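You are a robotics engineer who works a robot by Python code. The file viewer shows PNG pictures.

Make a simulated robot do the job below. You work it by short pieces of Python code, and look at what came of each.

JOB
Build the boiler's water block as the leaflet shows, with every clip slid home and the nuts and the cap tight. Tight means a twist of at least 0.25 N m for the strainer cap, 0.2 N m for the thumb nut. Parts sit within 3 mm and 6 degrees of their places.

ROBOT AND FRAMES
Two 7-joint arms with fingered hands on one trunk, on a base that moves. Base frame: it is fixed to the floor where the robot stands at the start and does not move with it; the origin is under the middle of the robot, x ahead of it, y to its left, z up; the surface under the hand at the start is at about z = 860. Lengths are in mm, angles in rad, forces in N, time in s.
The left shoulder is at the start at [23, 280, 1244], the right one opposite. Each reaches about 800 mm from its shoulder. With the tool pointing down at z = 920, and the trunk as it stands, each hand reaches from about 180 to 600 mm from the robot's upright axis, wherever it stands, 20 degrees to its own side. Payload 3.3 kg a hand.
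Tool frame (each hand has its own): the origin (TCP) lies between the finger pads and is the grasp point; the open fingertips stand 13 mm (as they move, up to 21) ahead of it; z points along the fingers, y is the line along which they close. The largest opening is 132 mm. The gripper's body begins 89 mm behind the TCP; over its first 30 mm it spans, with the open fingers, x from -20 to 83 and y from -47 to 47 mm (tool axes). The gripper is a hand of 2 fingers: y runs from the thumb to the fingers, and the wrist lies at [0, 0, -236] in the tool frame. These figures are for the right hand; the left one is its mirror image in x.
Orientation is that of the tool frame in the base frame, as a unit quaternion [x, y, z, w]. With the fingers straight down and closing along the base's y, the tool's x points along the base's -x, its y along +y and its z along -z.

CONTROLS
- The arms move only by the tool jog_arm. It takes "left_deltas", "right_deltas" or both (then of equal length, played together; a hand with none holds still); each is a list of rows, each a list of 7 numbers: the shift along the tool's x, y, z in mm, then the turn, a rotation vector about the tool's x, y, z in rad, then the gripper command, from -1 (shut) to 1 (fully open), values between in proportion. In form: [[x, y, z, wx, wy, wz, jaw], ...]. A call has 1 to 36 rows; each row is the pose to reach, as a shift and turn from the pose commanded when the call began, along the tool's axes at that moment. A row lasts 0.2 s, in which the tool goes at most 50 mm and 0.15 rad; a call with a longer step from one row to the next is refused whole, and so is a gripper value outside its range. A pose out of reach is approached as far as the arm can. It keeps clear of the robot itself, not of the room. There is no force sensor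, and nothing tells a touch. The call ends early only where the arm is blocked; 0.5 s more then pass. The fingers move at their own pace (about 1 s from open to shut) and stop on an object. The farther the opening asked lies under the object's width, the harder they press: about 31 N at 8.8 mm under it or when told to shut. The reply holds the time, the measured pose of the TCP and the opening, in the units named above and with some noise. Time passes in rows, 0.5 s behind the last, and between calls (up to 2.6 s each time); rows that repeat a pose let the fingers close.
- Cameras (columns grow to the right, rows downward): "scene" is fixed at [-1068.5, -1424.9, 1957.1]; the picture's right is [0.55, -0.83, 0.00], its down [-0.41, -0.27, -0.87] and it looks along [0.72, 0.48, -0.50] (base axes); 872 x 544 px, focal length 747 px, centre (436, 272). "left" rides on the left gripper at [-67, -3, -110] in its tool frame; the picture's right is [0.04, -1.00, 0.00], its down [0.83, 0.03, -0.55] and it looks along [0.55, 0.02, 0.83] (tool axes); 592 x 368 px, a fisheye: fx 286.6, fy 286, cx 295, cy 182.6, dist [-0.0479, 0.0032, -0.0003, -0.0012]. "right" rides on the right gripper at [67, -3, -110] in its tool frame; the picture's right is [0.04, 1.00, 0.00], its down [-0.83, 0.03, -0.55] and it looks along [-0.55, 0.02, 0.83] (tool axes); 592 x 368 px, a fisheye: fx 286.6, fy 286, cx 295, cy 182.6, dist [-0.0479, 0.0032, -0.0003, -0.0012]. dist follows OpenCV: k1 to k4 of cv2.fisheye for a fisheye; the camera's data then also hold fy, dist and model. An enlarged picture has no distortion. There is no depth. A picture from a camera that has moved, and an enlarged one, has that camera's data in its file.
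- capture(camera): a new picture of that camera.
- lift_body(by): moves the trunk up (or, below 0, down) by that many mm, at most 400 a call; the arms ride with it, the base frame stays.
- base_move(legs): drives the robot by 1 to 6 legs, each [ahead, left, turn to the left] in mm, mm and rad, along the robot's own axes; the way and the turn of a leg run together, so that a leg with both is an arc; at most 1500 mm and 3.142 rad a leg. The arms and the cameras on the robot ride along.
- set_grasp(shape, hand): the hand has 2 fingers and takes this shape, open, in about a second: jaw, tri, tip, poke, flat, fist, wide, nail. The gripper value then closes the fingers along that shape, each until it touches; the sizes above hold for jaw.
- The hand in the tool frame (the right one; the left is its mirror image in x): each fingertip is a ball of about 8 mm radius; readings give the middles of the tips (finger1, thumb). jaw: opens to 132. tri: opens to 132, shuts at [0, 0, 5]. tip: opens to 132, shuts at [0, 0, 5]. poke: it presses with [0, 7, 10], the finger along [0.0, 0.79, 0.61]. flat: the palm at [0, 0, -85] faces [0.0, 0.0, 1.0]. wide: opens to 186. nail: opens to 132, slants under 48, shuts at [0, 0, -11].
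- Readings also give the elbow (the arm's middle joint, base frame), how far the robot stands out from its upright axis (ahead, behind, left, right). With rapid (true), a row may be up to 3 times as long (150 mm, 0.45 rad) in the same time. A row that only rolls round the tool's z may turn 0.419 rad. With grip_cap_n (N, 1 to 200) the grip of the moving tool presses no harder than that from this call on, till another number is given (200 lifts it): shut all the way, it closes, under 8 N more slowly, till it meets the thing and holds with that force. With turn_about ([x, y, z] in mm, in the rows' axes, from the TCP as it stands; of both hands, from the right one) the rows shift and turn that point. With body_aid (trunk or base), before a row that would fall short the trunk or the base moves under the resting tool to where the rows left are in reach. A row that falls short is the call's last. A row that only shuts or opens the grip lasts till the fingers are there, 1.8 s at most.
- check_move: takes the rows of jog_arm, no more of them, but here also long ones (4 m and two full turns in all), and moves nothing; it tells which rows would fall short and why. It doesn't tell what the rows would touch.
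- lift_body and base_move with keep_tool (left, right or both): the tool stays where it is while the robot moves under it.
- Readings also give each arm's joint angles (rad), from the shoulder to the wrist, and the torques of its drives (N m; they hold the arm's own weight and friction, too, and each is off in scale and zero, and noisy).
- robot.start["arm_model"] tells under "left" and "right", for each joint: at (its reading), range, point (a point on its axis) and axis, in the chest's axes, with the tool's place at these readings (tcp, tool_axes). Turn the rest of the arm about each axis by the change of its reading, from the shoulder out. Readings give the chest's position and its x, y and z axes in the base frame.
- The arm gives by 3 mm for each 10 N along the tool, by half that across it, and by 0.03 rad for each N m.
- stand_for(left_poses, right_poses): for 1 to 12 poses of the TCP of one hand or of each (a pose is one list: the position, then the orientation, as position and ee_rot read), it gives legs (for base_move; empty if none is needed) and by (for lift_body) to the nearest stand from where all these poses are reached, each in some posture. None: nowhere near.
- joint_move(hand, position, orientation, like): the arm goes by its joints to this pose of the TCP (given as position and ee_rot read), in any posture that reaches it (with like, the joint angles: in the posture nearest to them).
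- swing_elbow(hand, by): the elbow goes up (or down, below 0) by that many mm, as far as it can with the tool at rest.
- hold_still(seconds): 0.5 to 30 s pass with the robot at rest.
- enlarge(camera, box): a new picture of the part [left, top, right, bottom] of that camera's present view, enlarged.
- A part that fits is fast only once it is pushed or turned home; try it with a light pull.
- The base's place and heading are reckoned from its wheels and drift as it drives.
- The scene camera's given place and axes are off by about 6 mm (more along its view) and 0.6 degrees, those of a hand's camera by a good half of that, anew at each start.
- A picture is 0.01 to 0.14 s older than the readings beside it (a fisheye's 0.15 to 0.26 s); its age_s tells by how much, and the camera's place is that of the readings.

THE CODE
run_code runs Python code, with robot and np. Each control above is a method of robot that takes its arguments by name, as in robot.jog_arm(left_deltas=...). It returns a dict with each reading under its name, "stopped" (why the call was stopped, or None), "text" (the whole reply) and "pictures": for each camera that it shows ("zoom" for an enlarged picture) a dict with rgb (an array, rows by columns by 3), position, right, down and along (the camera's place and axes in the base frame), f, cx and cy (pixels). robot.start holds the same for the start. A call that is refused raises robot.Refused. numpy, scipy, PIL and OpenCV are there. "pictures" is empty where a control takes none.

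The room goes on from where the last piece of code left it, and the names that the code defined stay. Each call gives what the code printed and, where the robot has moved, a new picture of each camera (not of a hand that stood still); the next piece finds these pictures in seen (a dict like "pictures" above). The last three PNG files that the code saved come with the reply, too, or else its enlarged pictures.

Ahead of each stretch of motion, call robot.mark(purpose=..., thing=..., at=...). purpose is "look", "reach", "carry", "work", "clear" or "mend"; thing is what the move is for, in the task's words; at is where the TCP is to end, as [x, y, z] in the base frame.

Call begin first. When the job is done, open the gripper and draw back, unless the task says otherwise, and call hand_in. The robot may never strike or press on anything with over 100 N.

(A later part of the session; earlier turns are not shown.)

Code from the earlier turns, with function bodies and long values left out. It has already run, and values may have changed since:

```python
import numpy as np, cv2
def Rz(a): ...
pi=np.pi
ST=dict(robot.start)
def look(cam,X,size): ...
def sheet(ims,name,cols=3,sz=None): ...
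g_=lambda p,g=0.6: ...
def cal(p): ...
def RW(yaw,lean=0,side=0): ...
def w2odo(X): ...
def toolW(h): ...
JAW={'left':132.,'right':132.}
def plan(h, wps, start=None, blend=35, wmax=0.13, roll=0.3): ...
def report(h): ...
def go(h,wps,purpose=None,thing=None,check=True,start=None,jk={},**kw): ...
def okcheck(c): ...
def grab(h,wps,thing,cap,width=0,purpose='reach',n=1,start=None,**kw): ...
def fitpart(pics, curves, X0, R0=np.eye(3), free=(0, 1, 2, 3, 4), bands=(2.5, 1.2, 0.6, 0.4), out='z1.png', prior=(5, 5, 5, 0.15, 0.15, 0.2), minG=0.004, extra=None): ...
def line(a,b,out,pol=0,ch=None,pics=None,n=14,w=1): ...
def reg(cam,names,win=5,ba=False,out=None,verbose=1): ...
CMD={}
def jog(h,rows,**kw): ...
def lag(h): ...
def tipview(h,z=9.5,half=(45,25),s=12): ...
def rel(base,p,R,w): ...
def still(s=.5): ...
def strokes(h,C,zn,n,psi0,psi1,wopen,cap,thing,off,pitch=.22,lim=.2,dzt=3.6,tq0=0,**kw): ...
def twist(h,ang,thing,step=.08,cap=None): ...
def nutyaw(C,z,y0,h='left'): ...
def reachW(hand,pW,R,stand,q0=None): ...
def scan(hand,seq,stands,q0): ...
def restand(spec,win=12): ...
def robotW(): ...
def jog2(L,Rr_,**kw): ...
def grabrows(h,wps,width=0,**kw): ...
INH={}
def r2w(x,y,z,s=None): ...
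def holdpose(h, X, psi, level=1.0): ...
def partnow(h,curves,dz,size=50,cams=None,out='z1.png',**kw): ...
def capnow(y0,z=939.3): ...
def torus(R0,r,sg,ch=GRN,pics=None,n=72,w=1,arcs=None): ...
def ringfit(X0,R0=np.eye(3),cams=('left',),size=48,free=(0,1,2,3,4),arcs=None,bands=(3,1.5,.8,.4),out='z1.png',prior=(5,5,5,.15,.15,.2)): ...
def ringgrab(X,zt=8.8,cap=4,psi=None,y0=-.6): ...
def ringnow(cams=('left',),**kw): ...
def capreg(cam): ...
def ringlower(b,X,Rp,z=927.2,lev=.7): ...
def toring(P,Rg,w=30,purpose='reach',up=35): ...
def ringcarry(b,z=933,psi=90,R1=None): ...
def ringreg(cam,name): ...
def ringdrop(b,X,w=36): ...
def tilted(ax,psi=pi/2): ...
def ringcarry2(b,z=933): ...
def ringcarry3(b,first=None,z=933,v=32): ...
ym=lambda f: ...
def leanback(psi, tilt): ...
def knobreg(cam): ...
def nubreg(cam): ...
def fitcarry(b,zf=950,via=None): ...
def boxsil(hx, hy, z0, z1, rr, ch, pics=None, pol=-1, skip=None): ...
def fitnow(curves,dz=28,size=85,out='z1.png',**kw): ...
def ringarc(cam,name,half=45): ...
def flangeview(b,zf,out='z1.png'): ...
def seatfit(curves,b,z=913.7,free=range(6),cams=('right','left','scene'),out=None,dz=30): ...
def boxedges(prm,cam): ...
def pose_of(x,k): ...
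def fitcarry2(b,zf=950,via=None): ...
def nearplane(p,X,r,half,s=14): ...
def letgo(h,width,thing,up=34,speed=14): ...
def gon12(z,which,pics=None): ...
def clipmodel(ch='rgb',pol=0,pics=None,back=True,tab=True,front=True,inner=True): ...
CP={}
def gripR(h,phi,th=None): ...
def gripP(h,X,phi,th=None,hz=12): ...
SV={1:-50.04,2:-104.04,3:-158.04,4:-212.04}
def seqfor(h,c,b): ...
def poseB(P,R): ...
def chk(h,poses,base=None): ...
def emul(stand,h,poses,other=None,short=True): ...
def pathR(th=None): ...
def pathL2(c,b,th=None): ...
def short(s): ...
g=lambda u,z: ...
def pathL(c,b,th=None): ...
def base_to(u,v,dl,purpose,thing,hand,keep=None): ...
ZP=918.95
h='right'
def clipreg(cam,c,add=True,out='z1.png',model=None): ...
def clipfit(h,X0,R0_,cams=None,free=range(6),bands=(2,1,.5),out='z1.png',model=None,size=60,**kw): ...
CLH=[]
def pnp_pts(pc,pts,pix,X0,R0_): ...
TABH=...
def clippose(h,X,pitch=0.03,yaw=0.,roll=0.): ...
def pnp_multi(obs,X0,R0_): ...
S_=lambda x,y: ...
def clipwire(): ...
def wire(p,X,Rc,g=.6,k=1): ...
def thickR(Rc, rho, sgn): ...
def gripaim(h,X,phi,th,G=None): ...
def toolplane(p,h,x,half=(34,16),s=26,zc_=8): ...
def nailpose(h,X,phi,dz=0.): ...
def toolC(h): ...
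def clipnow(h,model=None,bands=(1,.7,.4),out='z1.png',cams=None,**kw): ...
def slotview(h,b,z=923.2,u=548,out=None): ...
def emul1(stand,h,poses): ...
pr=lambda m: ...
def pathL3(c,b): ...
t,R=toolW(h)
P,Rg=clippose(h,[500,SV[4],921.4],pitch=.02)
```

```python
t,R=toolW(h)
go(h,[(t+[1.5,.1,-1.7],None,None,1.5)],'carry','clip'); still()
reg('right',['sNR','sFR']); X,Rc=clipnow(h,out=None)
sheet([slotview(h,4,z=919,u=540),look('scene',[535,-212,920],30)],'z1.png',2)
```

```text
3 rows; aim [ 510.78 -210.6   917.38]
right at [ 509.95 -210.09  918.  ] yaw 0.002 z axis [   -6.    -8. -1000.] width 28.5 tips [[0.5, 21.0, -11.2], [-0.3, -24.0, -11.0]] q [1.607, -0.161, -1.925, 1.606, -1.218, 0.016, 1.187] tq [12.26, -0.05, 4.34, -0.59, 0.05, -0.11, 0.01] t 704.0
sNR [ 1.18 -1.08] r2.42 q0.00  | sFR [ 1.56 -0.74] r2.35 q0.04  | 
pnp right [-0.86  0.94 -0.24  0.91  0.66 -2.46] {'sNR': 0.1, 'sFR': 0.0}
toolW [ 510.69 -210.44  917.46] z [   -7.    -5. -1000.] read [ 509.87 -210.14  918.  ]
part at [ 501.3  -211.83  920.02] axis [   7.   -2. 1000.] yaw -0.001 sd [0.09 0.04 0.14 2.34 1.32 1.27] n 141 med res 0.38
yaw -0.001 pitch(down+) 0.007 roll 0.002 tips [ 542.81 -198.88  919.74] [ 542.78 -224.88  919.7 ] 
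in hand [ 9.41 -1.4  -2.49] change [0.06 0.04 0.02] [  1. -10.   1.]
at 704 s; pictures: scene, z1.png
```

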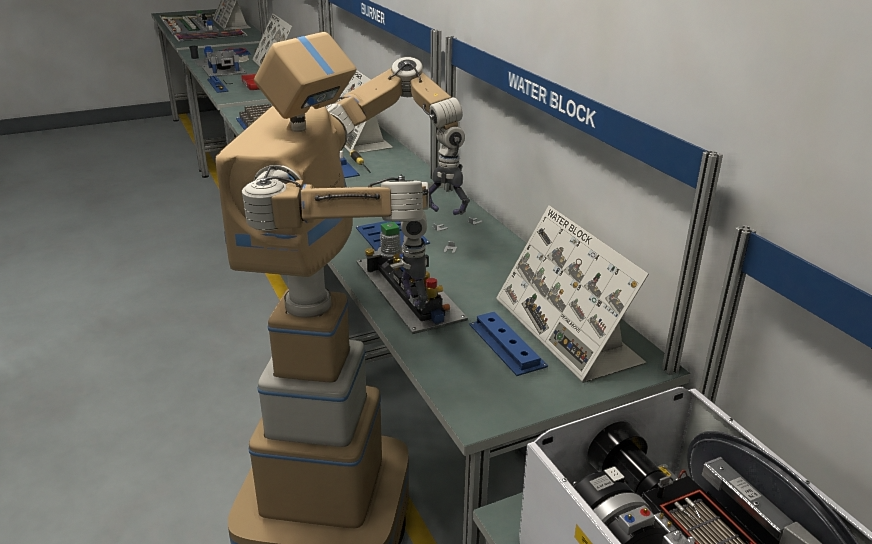

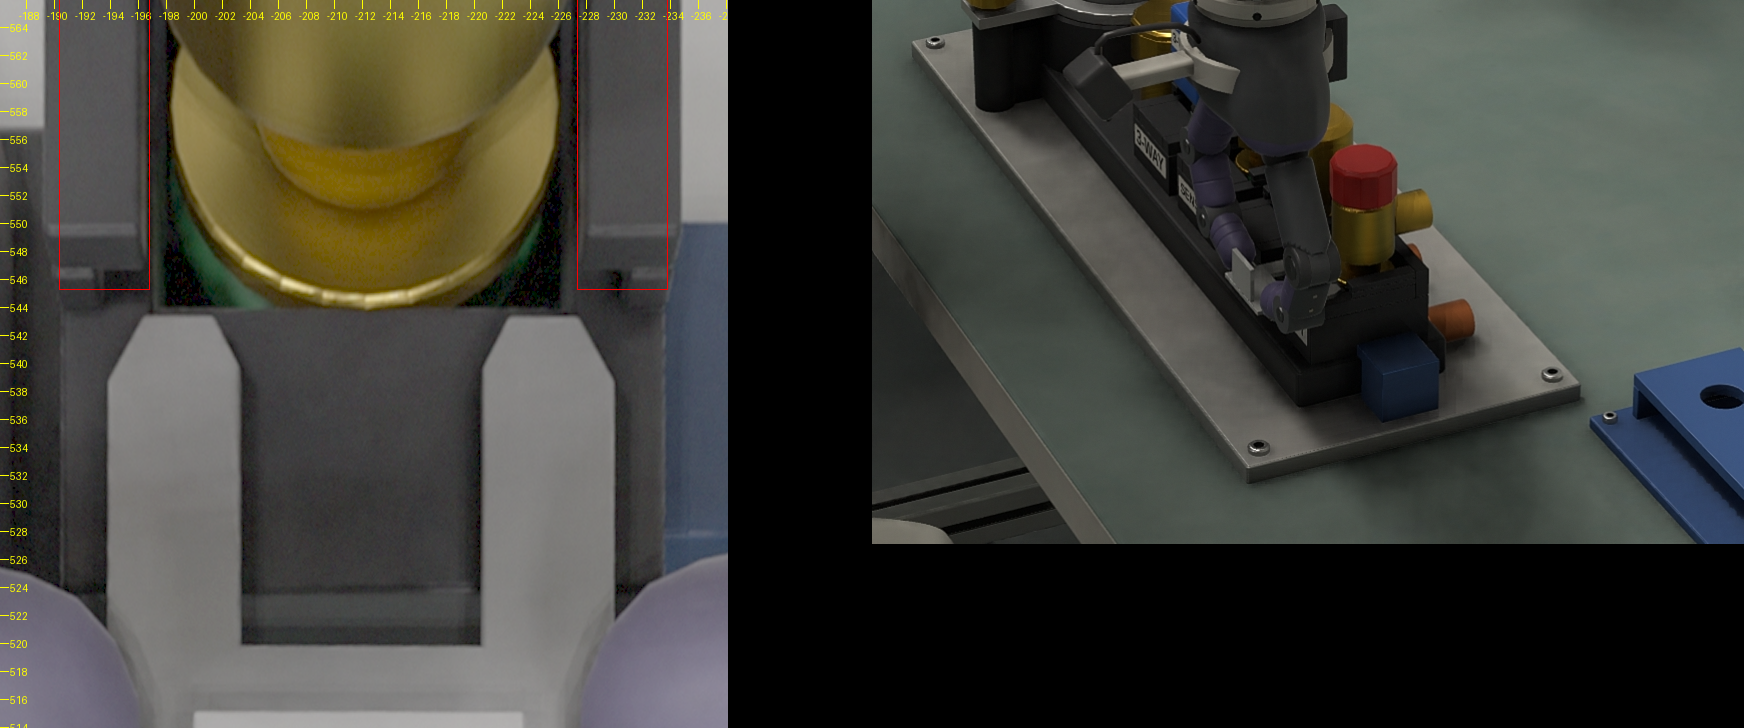

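```python
t,R=toolW(h)
go(h,[(t+[8.2,-.15,.1],None,None,2.5)],'work','clip'); still()
reg('right',['sNR','sFR'])
CLB=[line([22,17.9*s,0],[33,17.9*s,0],[0,s,0],-1,None,[0],10) for s in(1,-1)]+[line([20,8.6*s,0],[33,8.6*s,0],[0,-s,0],-1,None,[0],10) for s in(1,-1)]+[line([18,-8.6,0],[18,8.6,0],[1,0,0],-1,None,[0],10)]+TABH
X,Rc=clipnow(h,model=CLB,out='z2.png')
sheet([slotview(h,4,z=919,u=540),look('scene',[535,-212,920],30)],'z1.png',2)
```

```text
5 rows; aim [ 518.89 -210.59  917.56]
right at [ 519.59 -211.68  917.7 ] yaw 0.002 z axis [   -6.    -8. -1000.] width 28.5 tips [[0.5, 21.0, -11.2], [-0.3, -24.0, -11.0]] q [1.609, -0.173, -1.929, 1.557, -1.215, 0.035, 1.154] tq [12.38, 0.48, 4.28, -0.7, 0.02, -0.04, -0.02] t 705.7
sNR [ 1.28 -1.08] r2.43 q0.00  | sFR [ 2.42 -1.16] r2.36 q0.02  | 
pnp right [-0.78  0.67 -0.8   0.89  1.81 -0.01] {'sNR': 0.0, 'sFR': 0.1}
toolW [ 519.16 -211.25  917.98] z [   -8.    -3. -1000.] read [ 519.59 -211.68  917.7 ]
part at [ 509.62 -212.68  920.8 ] axis [  15.   -2. 1000.] yaw 0.000 sd [0.09 0.04 0.15 3.25 1.79 1.78] n 120 med res 0.36
yaw 0.000 pitch(down+) 0.015 roll 0.002 tips [ 551.11 -199.67  920.22] [ 551.11 -225.67  920.15] 
in hand [ 9.57 -1.44 -2.75] change [ 0.16 -0.04 -0.26] [ 1.  7. -1.]
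at 706 s; pictures: scene, right, z2.png, z1.png
```

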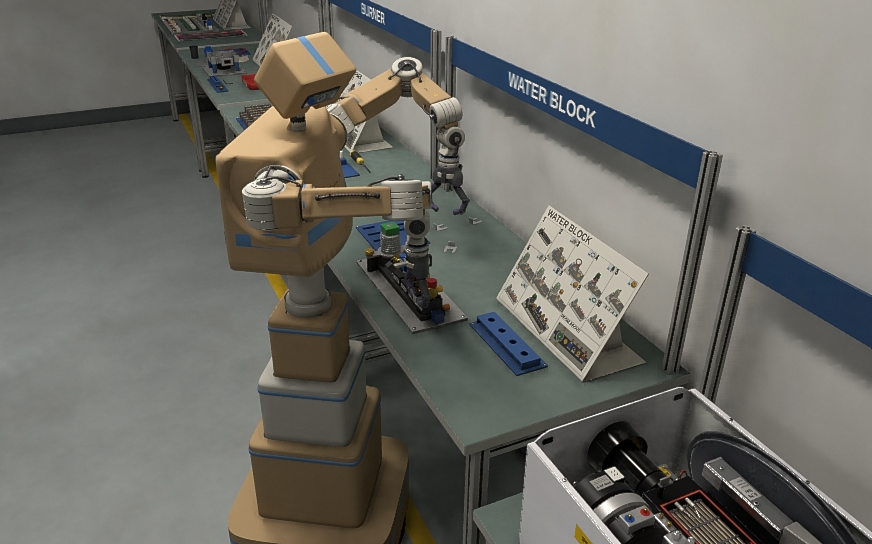

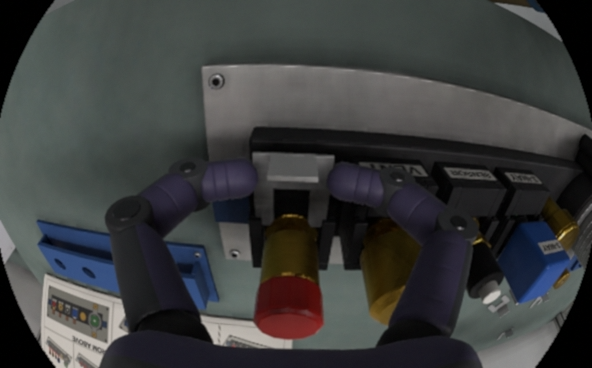

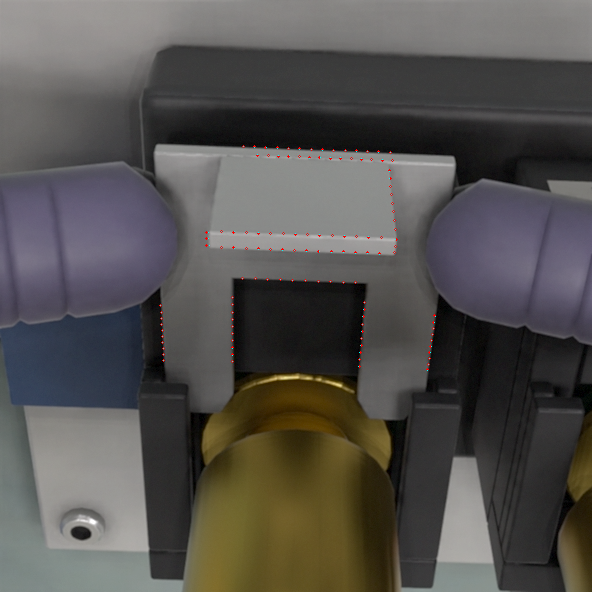

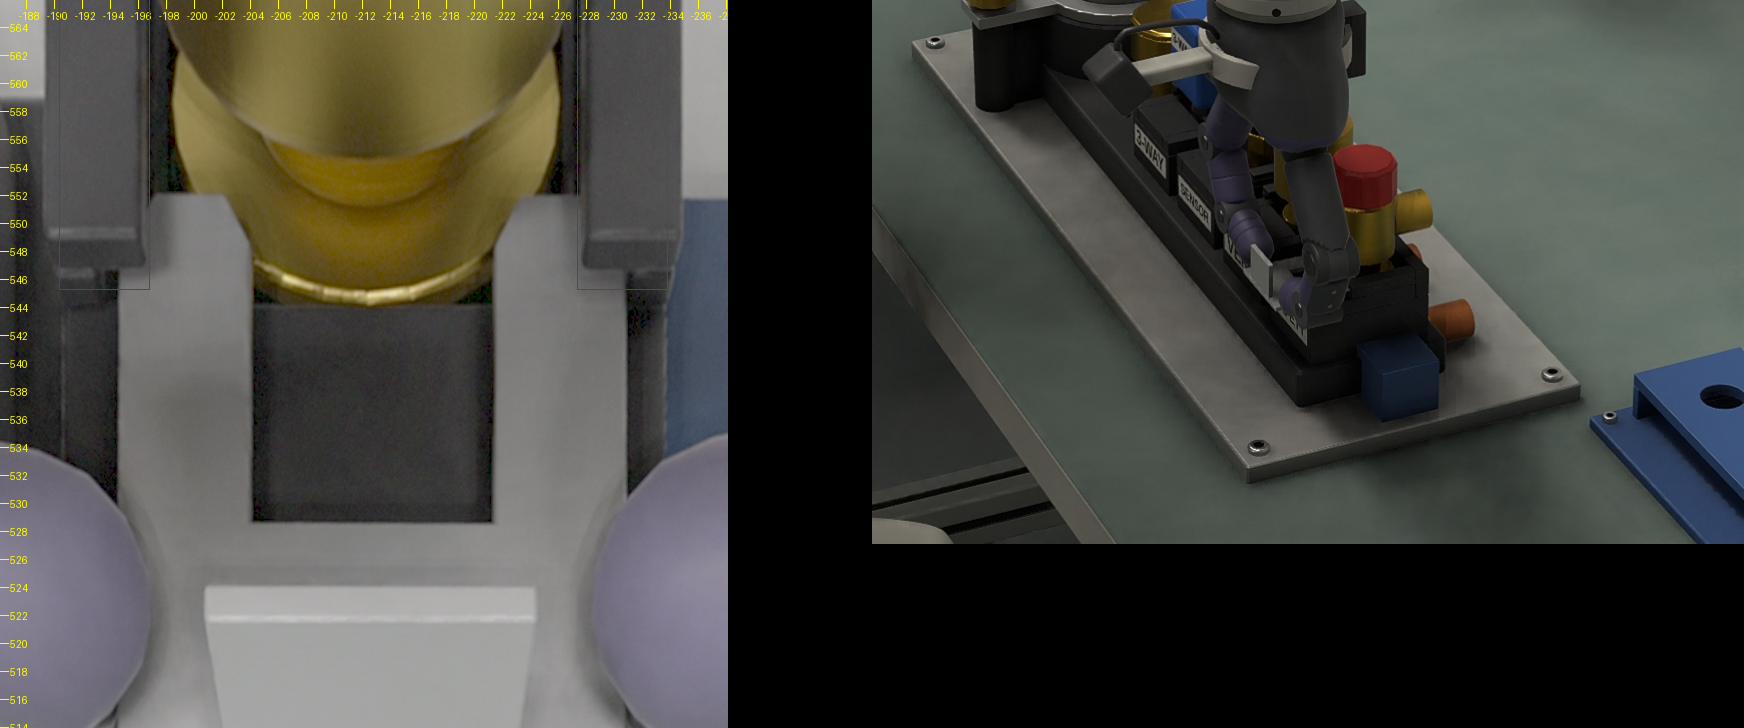

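```python
def behind(h,b,ux):
    t,R=toolW(h); Rv=RW(pi if h=='left' else 0); fc=Rv@[0,-.7,0]
    rows=[rel((t,R),t,R,40)]*2; JAW[h]=40
    P=np.array([ux-13,SV[b],919.3])-fc
    r2,poses=plan(h,[(t+[-6,0,.3],None,None,7),(P,Rv,None,9)],start=(t,R),blend=3); rows+=r2
    rows+=[rows[-1][:6]+[-1.]]
    c=robot.check_move(**{h+'_deltas':rows}); assert okcheck(c),c['text']
    robot.mark(purpose='reach',thing='clip',at=[float(x) for x in w2odo(P)]); jog(h,rows,grip_cap_n=15); still(); report(h)
behind(h,4,510.3)
reg('right',['sNR','sFR'])
sheet([g_(cal(look('right',[525,-212,920],80)),.6),look('scene',[535,-212,920],30)],'z1.png',2)
```

```text
right at [ 495.63 -210.83  917.8 ] yaw 0.002 z axis [   -6.    -8. -1000.] width 0.2 tips [[-0.4, 3.1, -11.8], [0.2, -6.9, -12.6]] q [1.604, -0.131, -1.913, 1.686, -1.23, -0.014, 1.234] tq [12.52, 0.24, 4.51, -0.38, -0.07, -0.01, 0.05] t 711.0
sNR [-0.56  0.18] r2.40 q0.00  | sFR [-0.97  0.07] r2.33 q0.04  | 
pnp right [ 0.29 -0.11  0.26 -0.2  -0.69  0.94] {'sNR': 0.0, 'sFR': 0.0}
toolW [ 496.41 -211.54  918.08] z [   -5.    -5. -1000.] read [ 495.63 -210.83  917.8 ]
at 711 s; pictures: scene, right, z1.png
```

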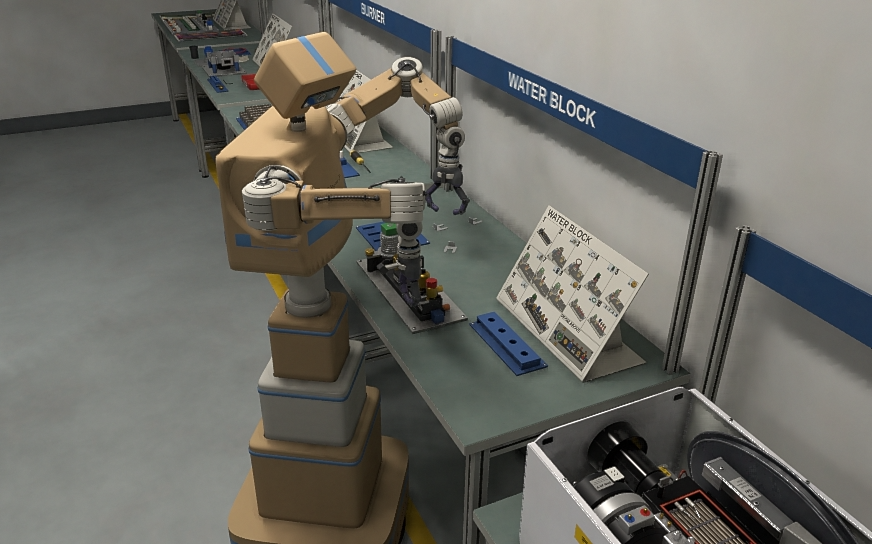

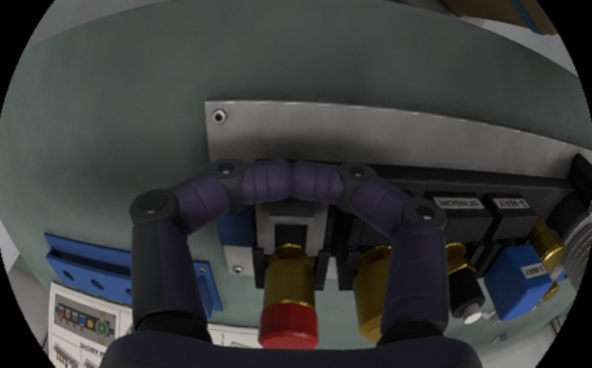

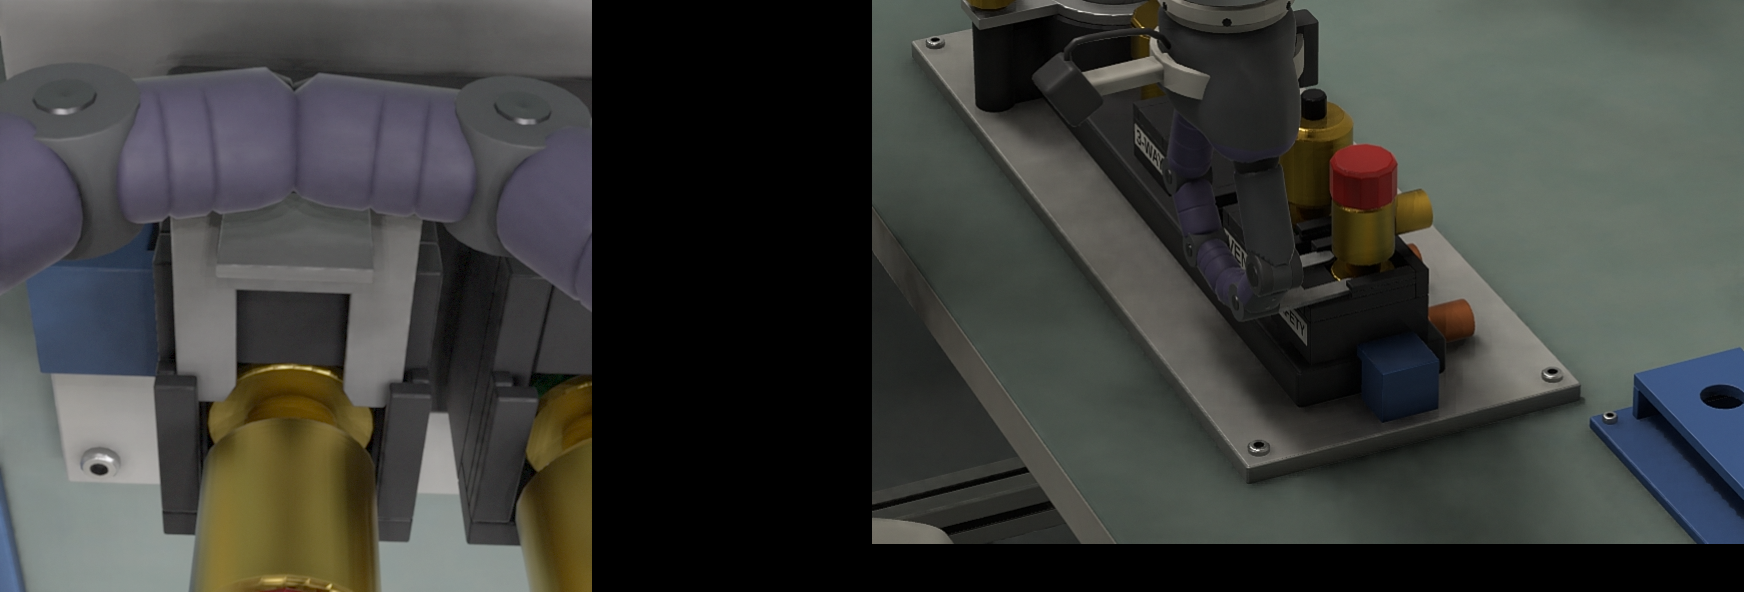

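```python
t,R=toolW(h)
go(h,[([500,-211,919.6],None,None,4),([528,-211,919.6],None,None,5)],'work','clip',blend=2); still(); lag(h)
reg('right',['sNR','sFR'])
def tabcheck(h,b,u0=534.8,out='z2.png',cams=None):
    X0=np.array([u0,SV[b],ZP]); pics=[look(c,X0+[4,0,8],60 if c!='scene' else 30) for c in (cams or (h,))]
    return sheet([wire(p,X0,np.eye(3)) if p['cam']!='scene' else wire(p,X0,np.eye(3),k=3).crop((1012,520,1604,1112)) for p in pics],out,3)
tabcheck(h,4,cams=('right','scene','left'))
```

```text
9 rows; aim [ 528.  -211.   919.6]
right at [ 526.95 -210.71  921.  ] yaw 0.002 z axis [   -6.    -8. -1000.] width 0.2 tips [[-0.2, 3.4, -11.7], [-0.2, -8.3, -11.4]] q [1.613, -0.188, -1.922, 1.51, -1.222, 0.054, 1.126] tq [13.46, 0.8, 4.6, -0.67, -0.03, -0.26, 0.05] t 713.0
actual-commanded [-1.94 -0.48  0.78] [-2.95  3.18  1.15]
sNR [-0.92 -0.35] r2.42 q0.00  | sFR [-0.82 -0.18] r2.35 q0.04  | 
pnp right [ 0.91  0.27 -0.19  0.31 -0.49 -0.96] {'sNR': 0.1, 'sFR': 0.0}
toolW [ 527.48 -210.4   920.84] z [   -5.    -5. -1000.] read [ 527.   -210.79  921.  ]
at 714 s; pictures: scene, right, z2.png
```

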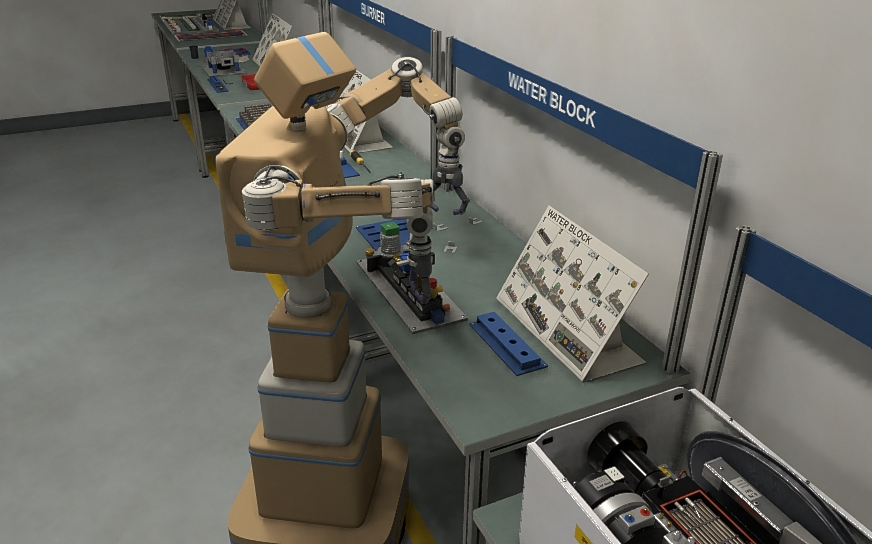

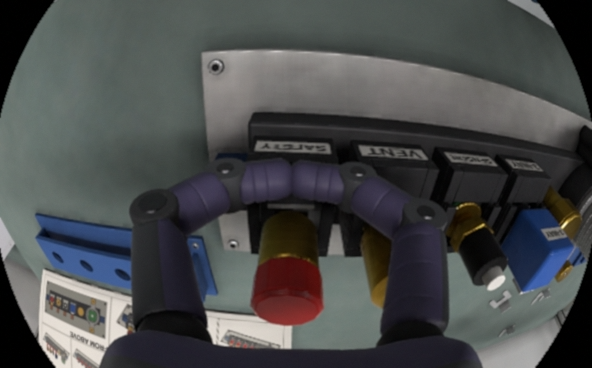

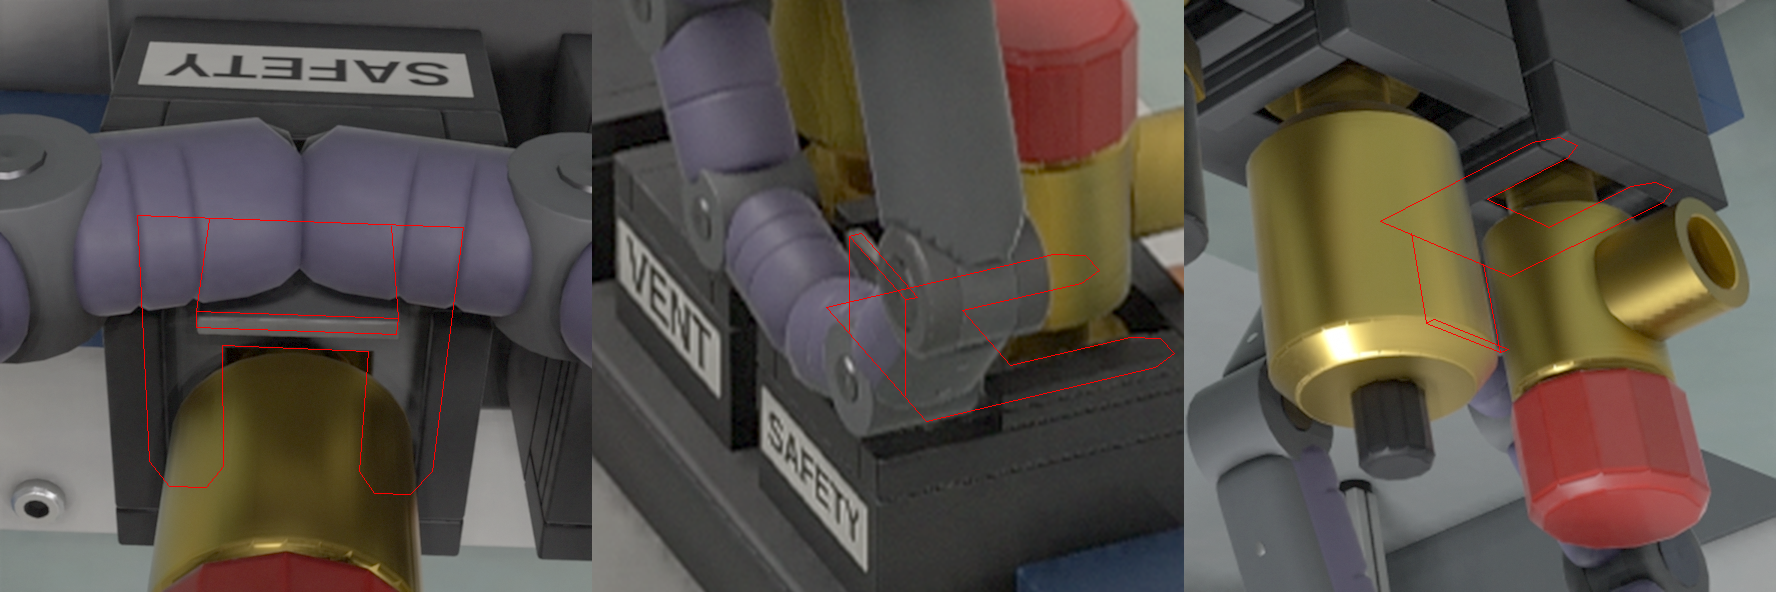

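```python
def tabfit(h,b,u0=535,cams=None,out=None):
    X0=np.array([u0,SV[b],ZP]); M=[line([2.2,-10,16.5],[2.2,10,16.5],[1,0,0],0,None,[0]),line([.2,-10,16.5],[.2,10,16.5],[-1,0,0],0,None,[0]),line([.2,10,16.5],[2.2,10,16.5],[0,1,0],0,None,[0],3),line([.2,-10,16.5],[2.2,-10,16.5],[0,-1,0],0,None,[0],3)]
    return fitpart([look(h,X0+[4,0,10],45)],M,X0,free=(0,1,5),bands=(.7,.4),out=out)[0]
Xa=tabfit(h,4); t,R=toolW(h)
go(h,[(t+[2.5,0,0],None,None,2)],'work','clip'); still(); lag(h)
reg('right',['sNR','sFR']); Xb=tabfit(h,4,out='z1.png'); print(Xb-Xa)
```

```text
part at [ 535.32 -211.98  918.95] axis [   0.    0. 1000.] yaw 0.016 sd [0.03 0.05 5.13] n 34 med res 0.78
2 rows; aim [ 529.98 -210.4   920.84]
right at [ 527.62 -210.63  921.6 ] yaw 0.002 z axis [   -7.    -6. -1000.] width 0.2 tips [[-0.2, 3.4, -11.7], [-0.2, -7.7, -12.1]] q [1.613, -0.195, -1.923, 1.494, -1.222, 0.061, 1.117] tq [13.97, 0.33, 4.9, -2.2, 0.64, -1.08, 0.01] t 714.4
actual-commanded [-2.78 -0.76  0.9 ] [-2.55  3.76  1.08]
sNR [ 0.04 -1.33] r2.41 q0.00  | sFR [-0.08 -1.28] r2.34 q0.03  | 
pnp right [-0.1   1.18  0.08  1.   -0.43 -0.13] {'sNR': 0.1, 'sFR': 0.0}
toolW [ 529.16 -210.07  920.97] z [   -6.    -5. -1000.] read [ 527.62 -210.63  921.4 ]
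part at [ 534.35 -212.04  918.95] axis [   0.    0. 1000.] yaw 0.005 sd [0.03 5.   4.55] n 23 med res 0.22
[-0.97 -0.06  0.  ]
at 715 s; pictures: scene, z1.png
```

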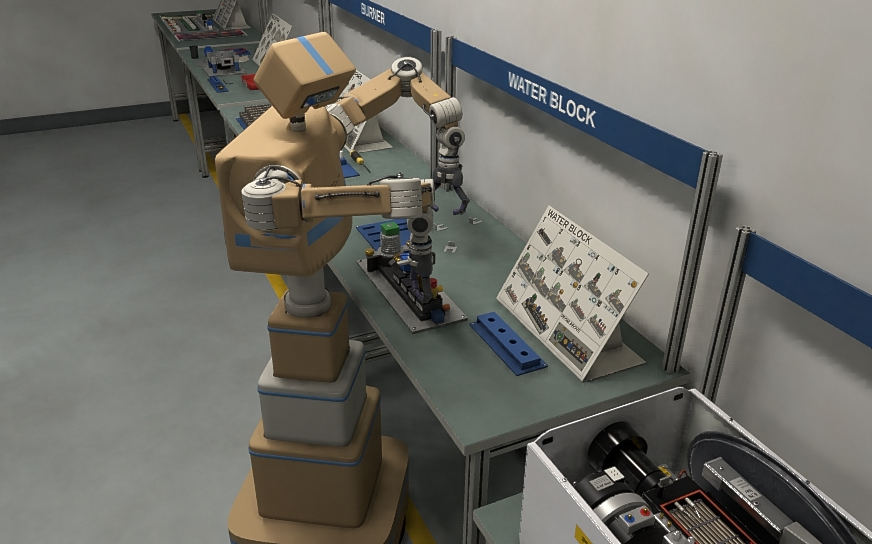

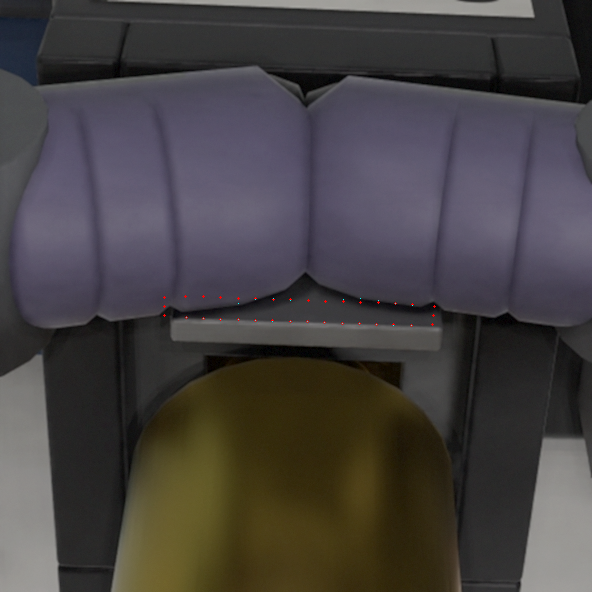

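```python
Xa=tabfit(h,4,u0=536.35); t,R=toolW(h); tq0=np.array(ST['right_joint torques'])
go(h,[(t+[3,0,0],None,None,2)],'work','clip'); still(); lag(h)
reg('right',['sNR','sFR']); print(np.array(ST['right_joint torques'])-tq0); Xb=tabfit(h,4,u0=536.8,out='z1.png'); print(Xb-Xa)
tabcheck(h,4,u0=536,cams=('right','scene','left'))
```

```text
part at [ 536.44 -211.62  918.95] axis [   0.    0. 1000.] yaw 0.006 sd [0.03 0.05 5.08] n 31 med res 0.71
3 rows; aim [ 532.16 -210.07  920.97]
right at [ 528.95 -210.48  921.1 ] yaw 0.002 z axis [   -7.    -6. -1000.] width 0.2 tips [[0.3, 2.9, -11.4], [-0.4, -6.7, -11.3]] q [1.611, -0.199, -1.925, 1.48, -1.22, 0.066, 1.108] tq [16.21, 1.03, 4.8, -4.13, 1.28, -2.38, -0.03] t 715.6
actual-commanded [-5.15 -0.3   0.74] [-1.68  4.58  1.17]
sNR [-0.63 -0.35] r2.42 q0.00  | sFR [-0.41 -0.28] r2.36 q0.03  | 
pnp right [ 0.65  0.24 -0.25  0.31 -0.18 -0.41] {'sNR': 0.1, 'sFR': 0.0}
toolW [ 529.74 -210.4   920.61] z [   -8.    -4. -1000.] read [ 529.03 -210.42  921.1 ]
[ 1.56  1.09 -0.06 -1.85  0.63 -1.44  0.03]
part at [ 536.63 -211.73  918.95] axis [   0.    0. 1000.] yaw 0.001 sd [0.03 0.05 5.4 ] n 31 med res 0.82
[ 0.19 -0.11  0.  ]
at 716 s; pictures: scene, z1.png, z2.png
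```

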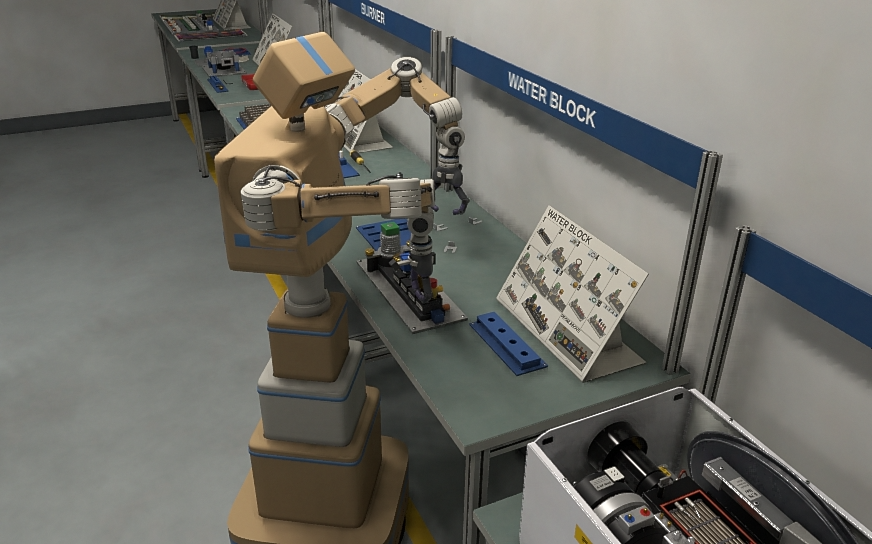

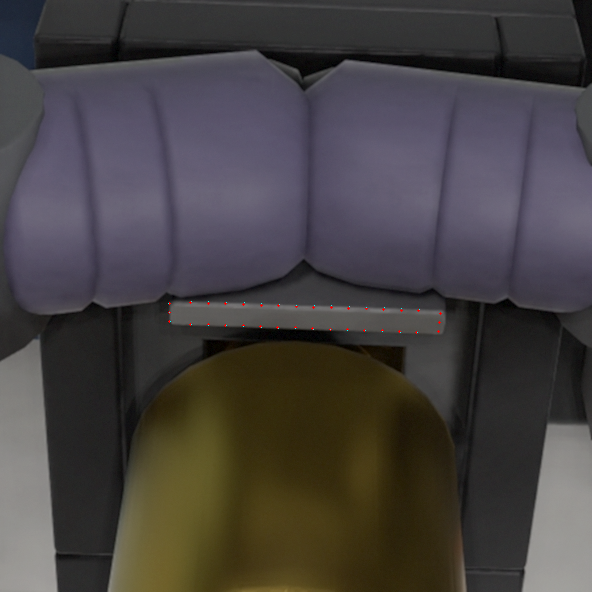

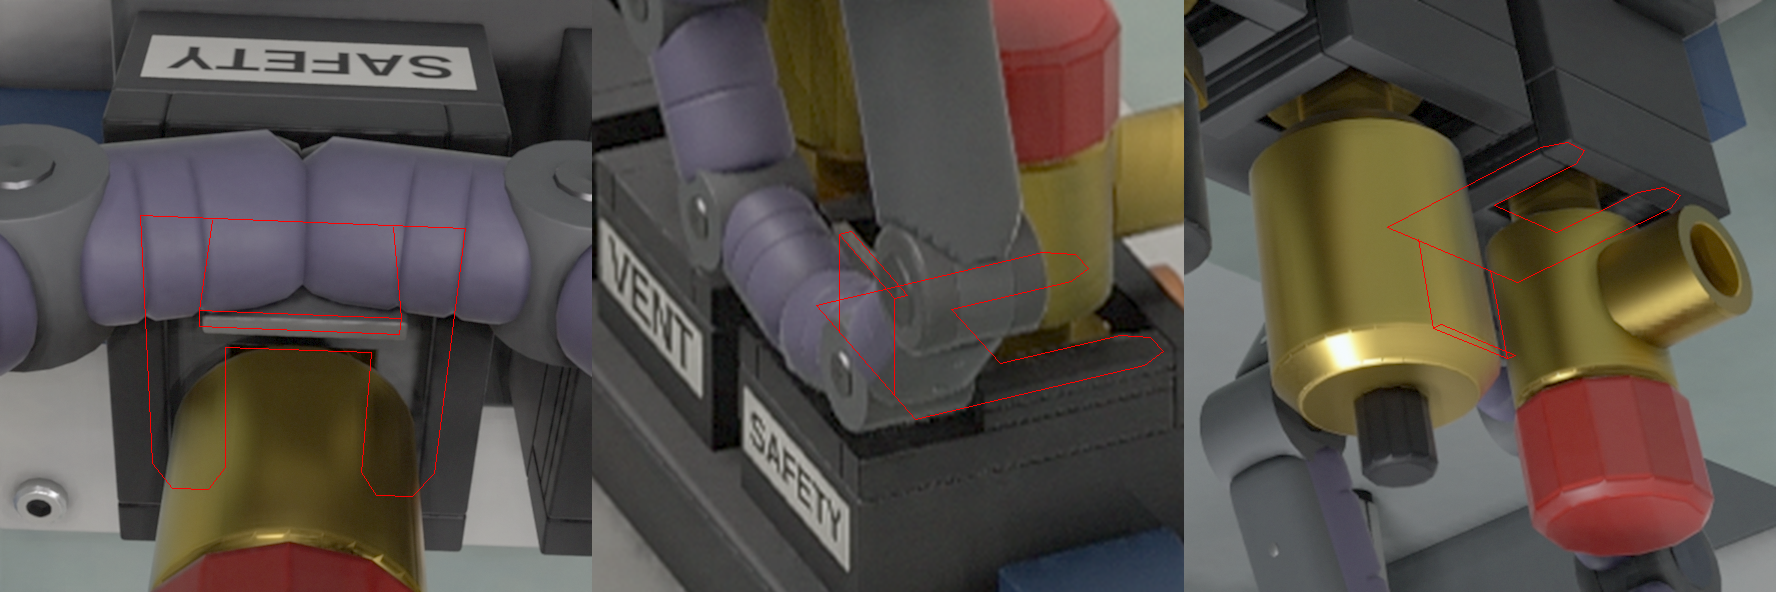

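```python
t,R=toolW('right'); base=CMD['right']; JAW['right']=0
Rr_,pr_=plan('right',[(t+[-22,0,2],None,None,10),(t+[-32,-30,45],None,20,25),([468,-365,990],RW(.5),40,40)],blend=[10,25])
Pn,Rn=nailpose('left',*CP[1])
L,pl_=plan('left',[(Pn+[-6,-8,70],Rn,39,35),(Pn+[0,0,10],None,None,16)],blend=25)
robot.mark(purpose='reach',thing='clip',at=[float(x) for x in w2odo(pl_[-1][0])])
jog2(L,Rr_,grip_cap_n=15); still()
h='left'; reg('left',['sFL','tS2','sFR']); reg('right',['sNR','sFR','rS1'])
X,phi,p=clipreg('left',1,model=CLH+TABH); t,R=toolC(h); print('in tool',R.T@(X-t),ST['left_fingertips'])
tabcheck('right',4,u0=535,cams=('right','scene'))
```

```text
left at [789.26 130.37 868.4 ] yaw 0.913 z axis [    1.    -1. -1000.] width 38.6 tips [[0.0, 26.3, -11.3], [0.7, -28.6, -10.9]] q [1.59, 0.976, -2.149, 1.676, -1.0, -0.052, -0.972] tq [10.21, -1.58, 5.4, -1.37, -0.01, -0.04, -0.04] t 719.1
right at [ 471.51 -365.74  990.9 ] yaw 0.498 z axis [    0.     0. -1000.] width 38.3 tips [[0.3, 27.0, -11.8], [-0.1, -28.5, -11.8]] q [1.888, 0.339, -2.021, 1.929, -1.148, 0.152, 0.485] tq [13.16, -0.35, 4.15, -1.12, -0.04, -0.04, 0.02] t 719.1
sFL [1.31 4.49] r2.39 q0.16 DROPPED | tS2 [0.43 0.76] r1.66 q0.00  | sFR [-5.12 -1.93] r1.92 q0.15 DROPPED | 
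pnp left [-0.23 -0.27  0.12 -0.15  0.23  5.03] {'tS2': 0.0}
toolW [789.21 131.   867.72] z [    2.    -2. -1000.] read [789.34 130.43 868.3 ]
sNR [ 0.5  -0.01] r2.61 q0.05  | sFR [ 0.41 -0.06] r2.29 q0.03  | rS1 [ 0.45 -0.07] r1.53 q0.03  | 
pnp right [-0.44 -0.11  0.07  0.12  0.06  0.45] {'sNR': 0.1, 'sFR': 0.2, 'rS1': 0.2}
toolW [ 470.28 -365.07  990.45] z [    1.     0. -1000.] read [ 471.48 -365.51  990.9 ]
part at [795.02 140.26 860.12] axis [   0.    0. 1000.] yaw -2.223 sd [0.05 0.07 0.12 1.14] n 140 med res 0.67
in tool [-10.88   1.07   7.59] [[0.0, 26.3, -11.3], [0.7, -28.6, -10.9]]
at 720 s; pictures: scene, right, left, z1.png, z2.png
```

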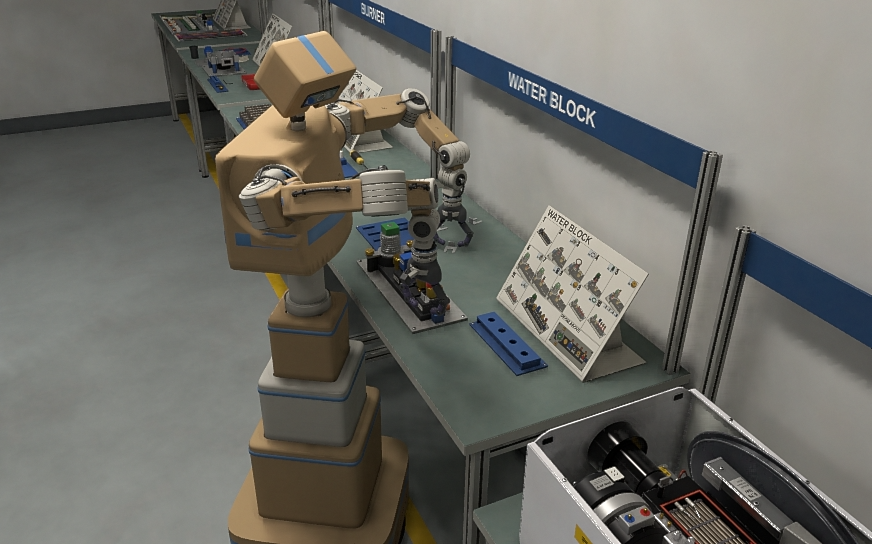

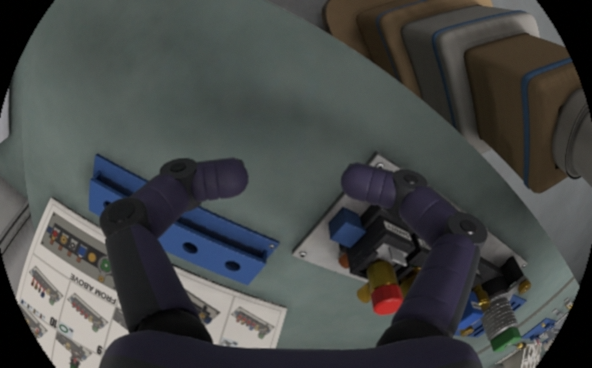

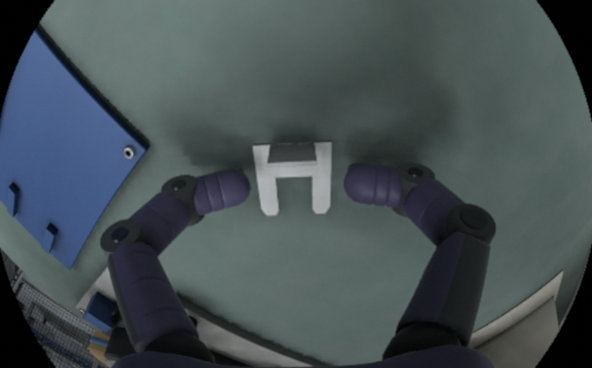

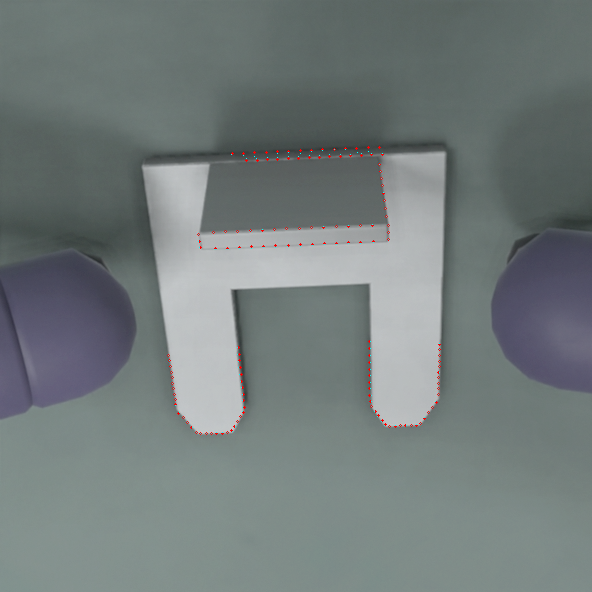

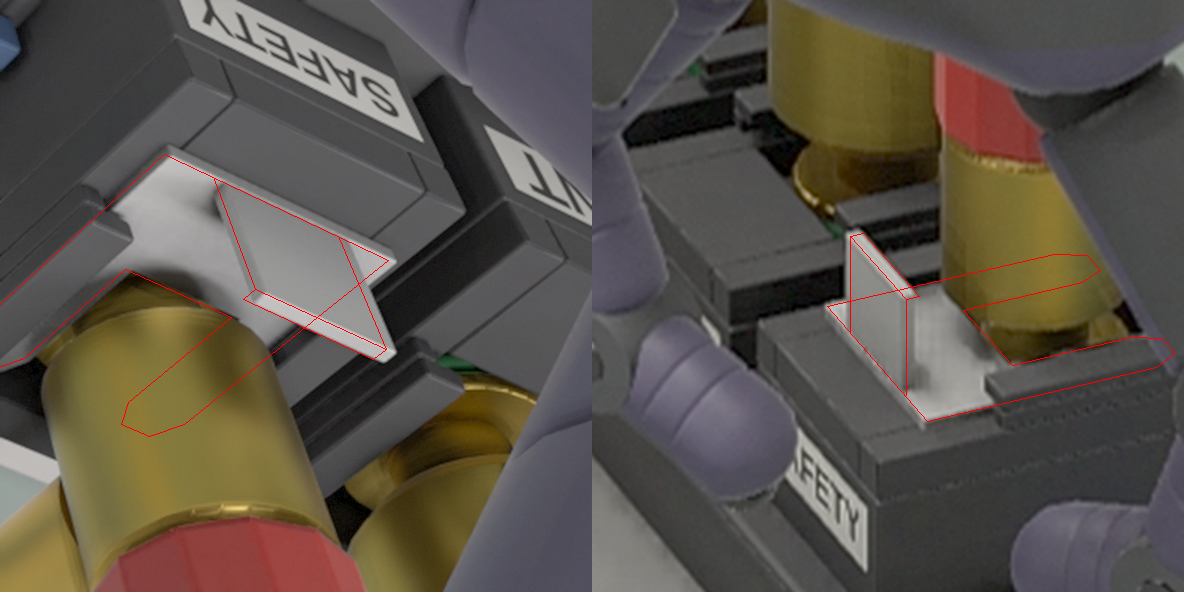

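```python
def nailpick(h,X,phi,y0=-.5,extra=3.15,up=10):
    t,R=toolC(h); q=R.T@(X-t); sx=-1 if h=='left' else 1; want=np.array([sx*9.2+.4,y0,0])
    Rn=RW(phi+(pi if h=='left' else 0)); P=X-Rn@want; P[2]=X[2]-extra
    grab(h,[(P+[0,0,3.5],Rn,None,4),(P,None,None,2.5)],'clip',5,n=1,start=(t,R),blend=0); lag(h)
    base=CMD[h]; rows=[rel(base,base[0]+[0,0,z],base[1],0) for z in(3,up,up)]
    robot.mark(purpose='carry',thing='clip',at=[float(x) for x in w2odo(base[0]+[0,0,up])]); jog(h,rows); still(); report(h)
    INH[h]=(want+[0,0,-2.5],Rn.T@Rz(phi)); return clipnow(h,bands=(1.5,1,.7,.4))
X,Rc=nailpick('left',X,phi)
tipview(h,z=-2.5,half=(30,14),s=25).save('z2.png')
```

```text
7 rows; aim [789.28 133.57 856.97]
left at [788.31 132.38 857.2 ] yaw 0.917 z axis [   -3.    -3. -1000.] width 28.8 tips [[0.2, 21.4, -11.1], [-0.3, -24.6, -10.9]] q [1.557, 0.969, -2.15, 1.651, -0.972, -0.058, -0.979] tq [9.89, -0.46, 5.45, -0.74, 0.0, -0.17, 0.02] t 722.0
actual-commanded [-0.73 -2.9  -0.08] [-3.17 -0.09 -1.39]
left at [789.61 132.4  867.7 ] yaw 0.919 z axis [   -3.    -3. -1000.] width 28.4 tips [[0.2, 21.4, -11.1], [-0.3, -24.6, -10.9]] q [1.587, 0.984, -2.143, 1.677, -1.002, -0.054, -0.972] tq [10.37, -1.3, 5.25, -1.07, -0.03, -0.05, -0.04] t 723.3
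part at [796.19 141.32 871.63] axis [ -18.    7. 1000.] yaw -2.224 sd [0.06 0.08 0.13 1.69 1.98 1.29] n 142 med res 0.43
yaw -2.224 pitch(down+) 0.005 roll 0.018 tips [781.28 100.47 871.64] [760.64 116.27 871.16] 
in hand [-9.64 -1.67 -3.4 ] change [-0.84 -1.17 -0.9 ] [19. -8.  2.]
at 723 s; pictures: scene, left, z1.png, z2.png
```

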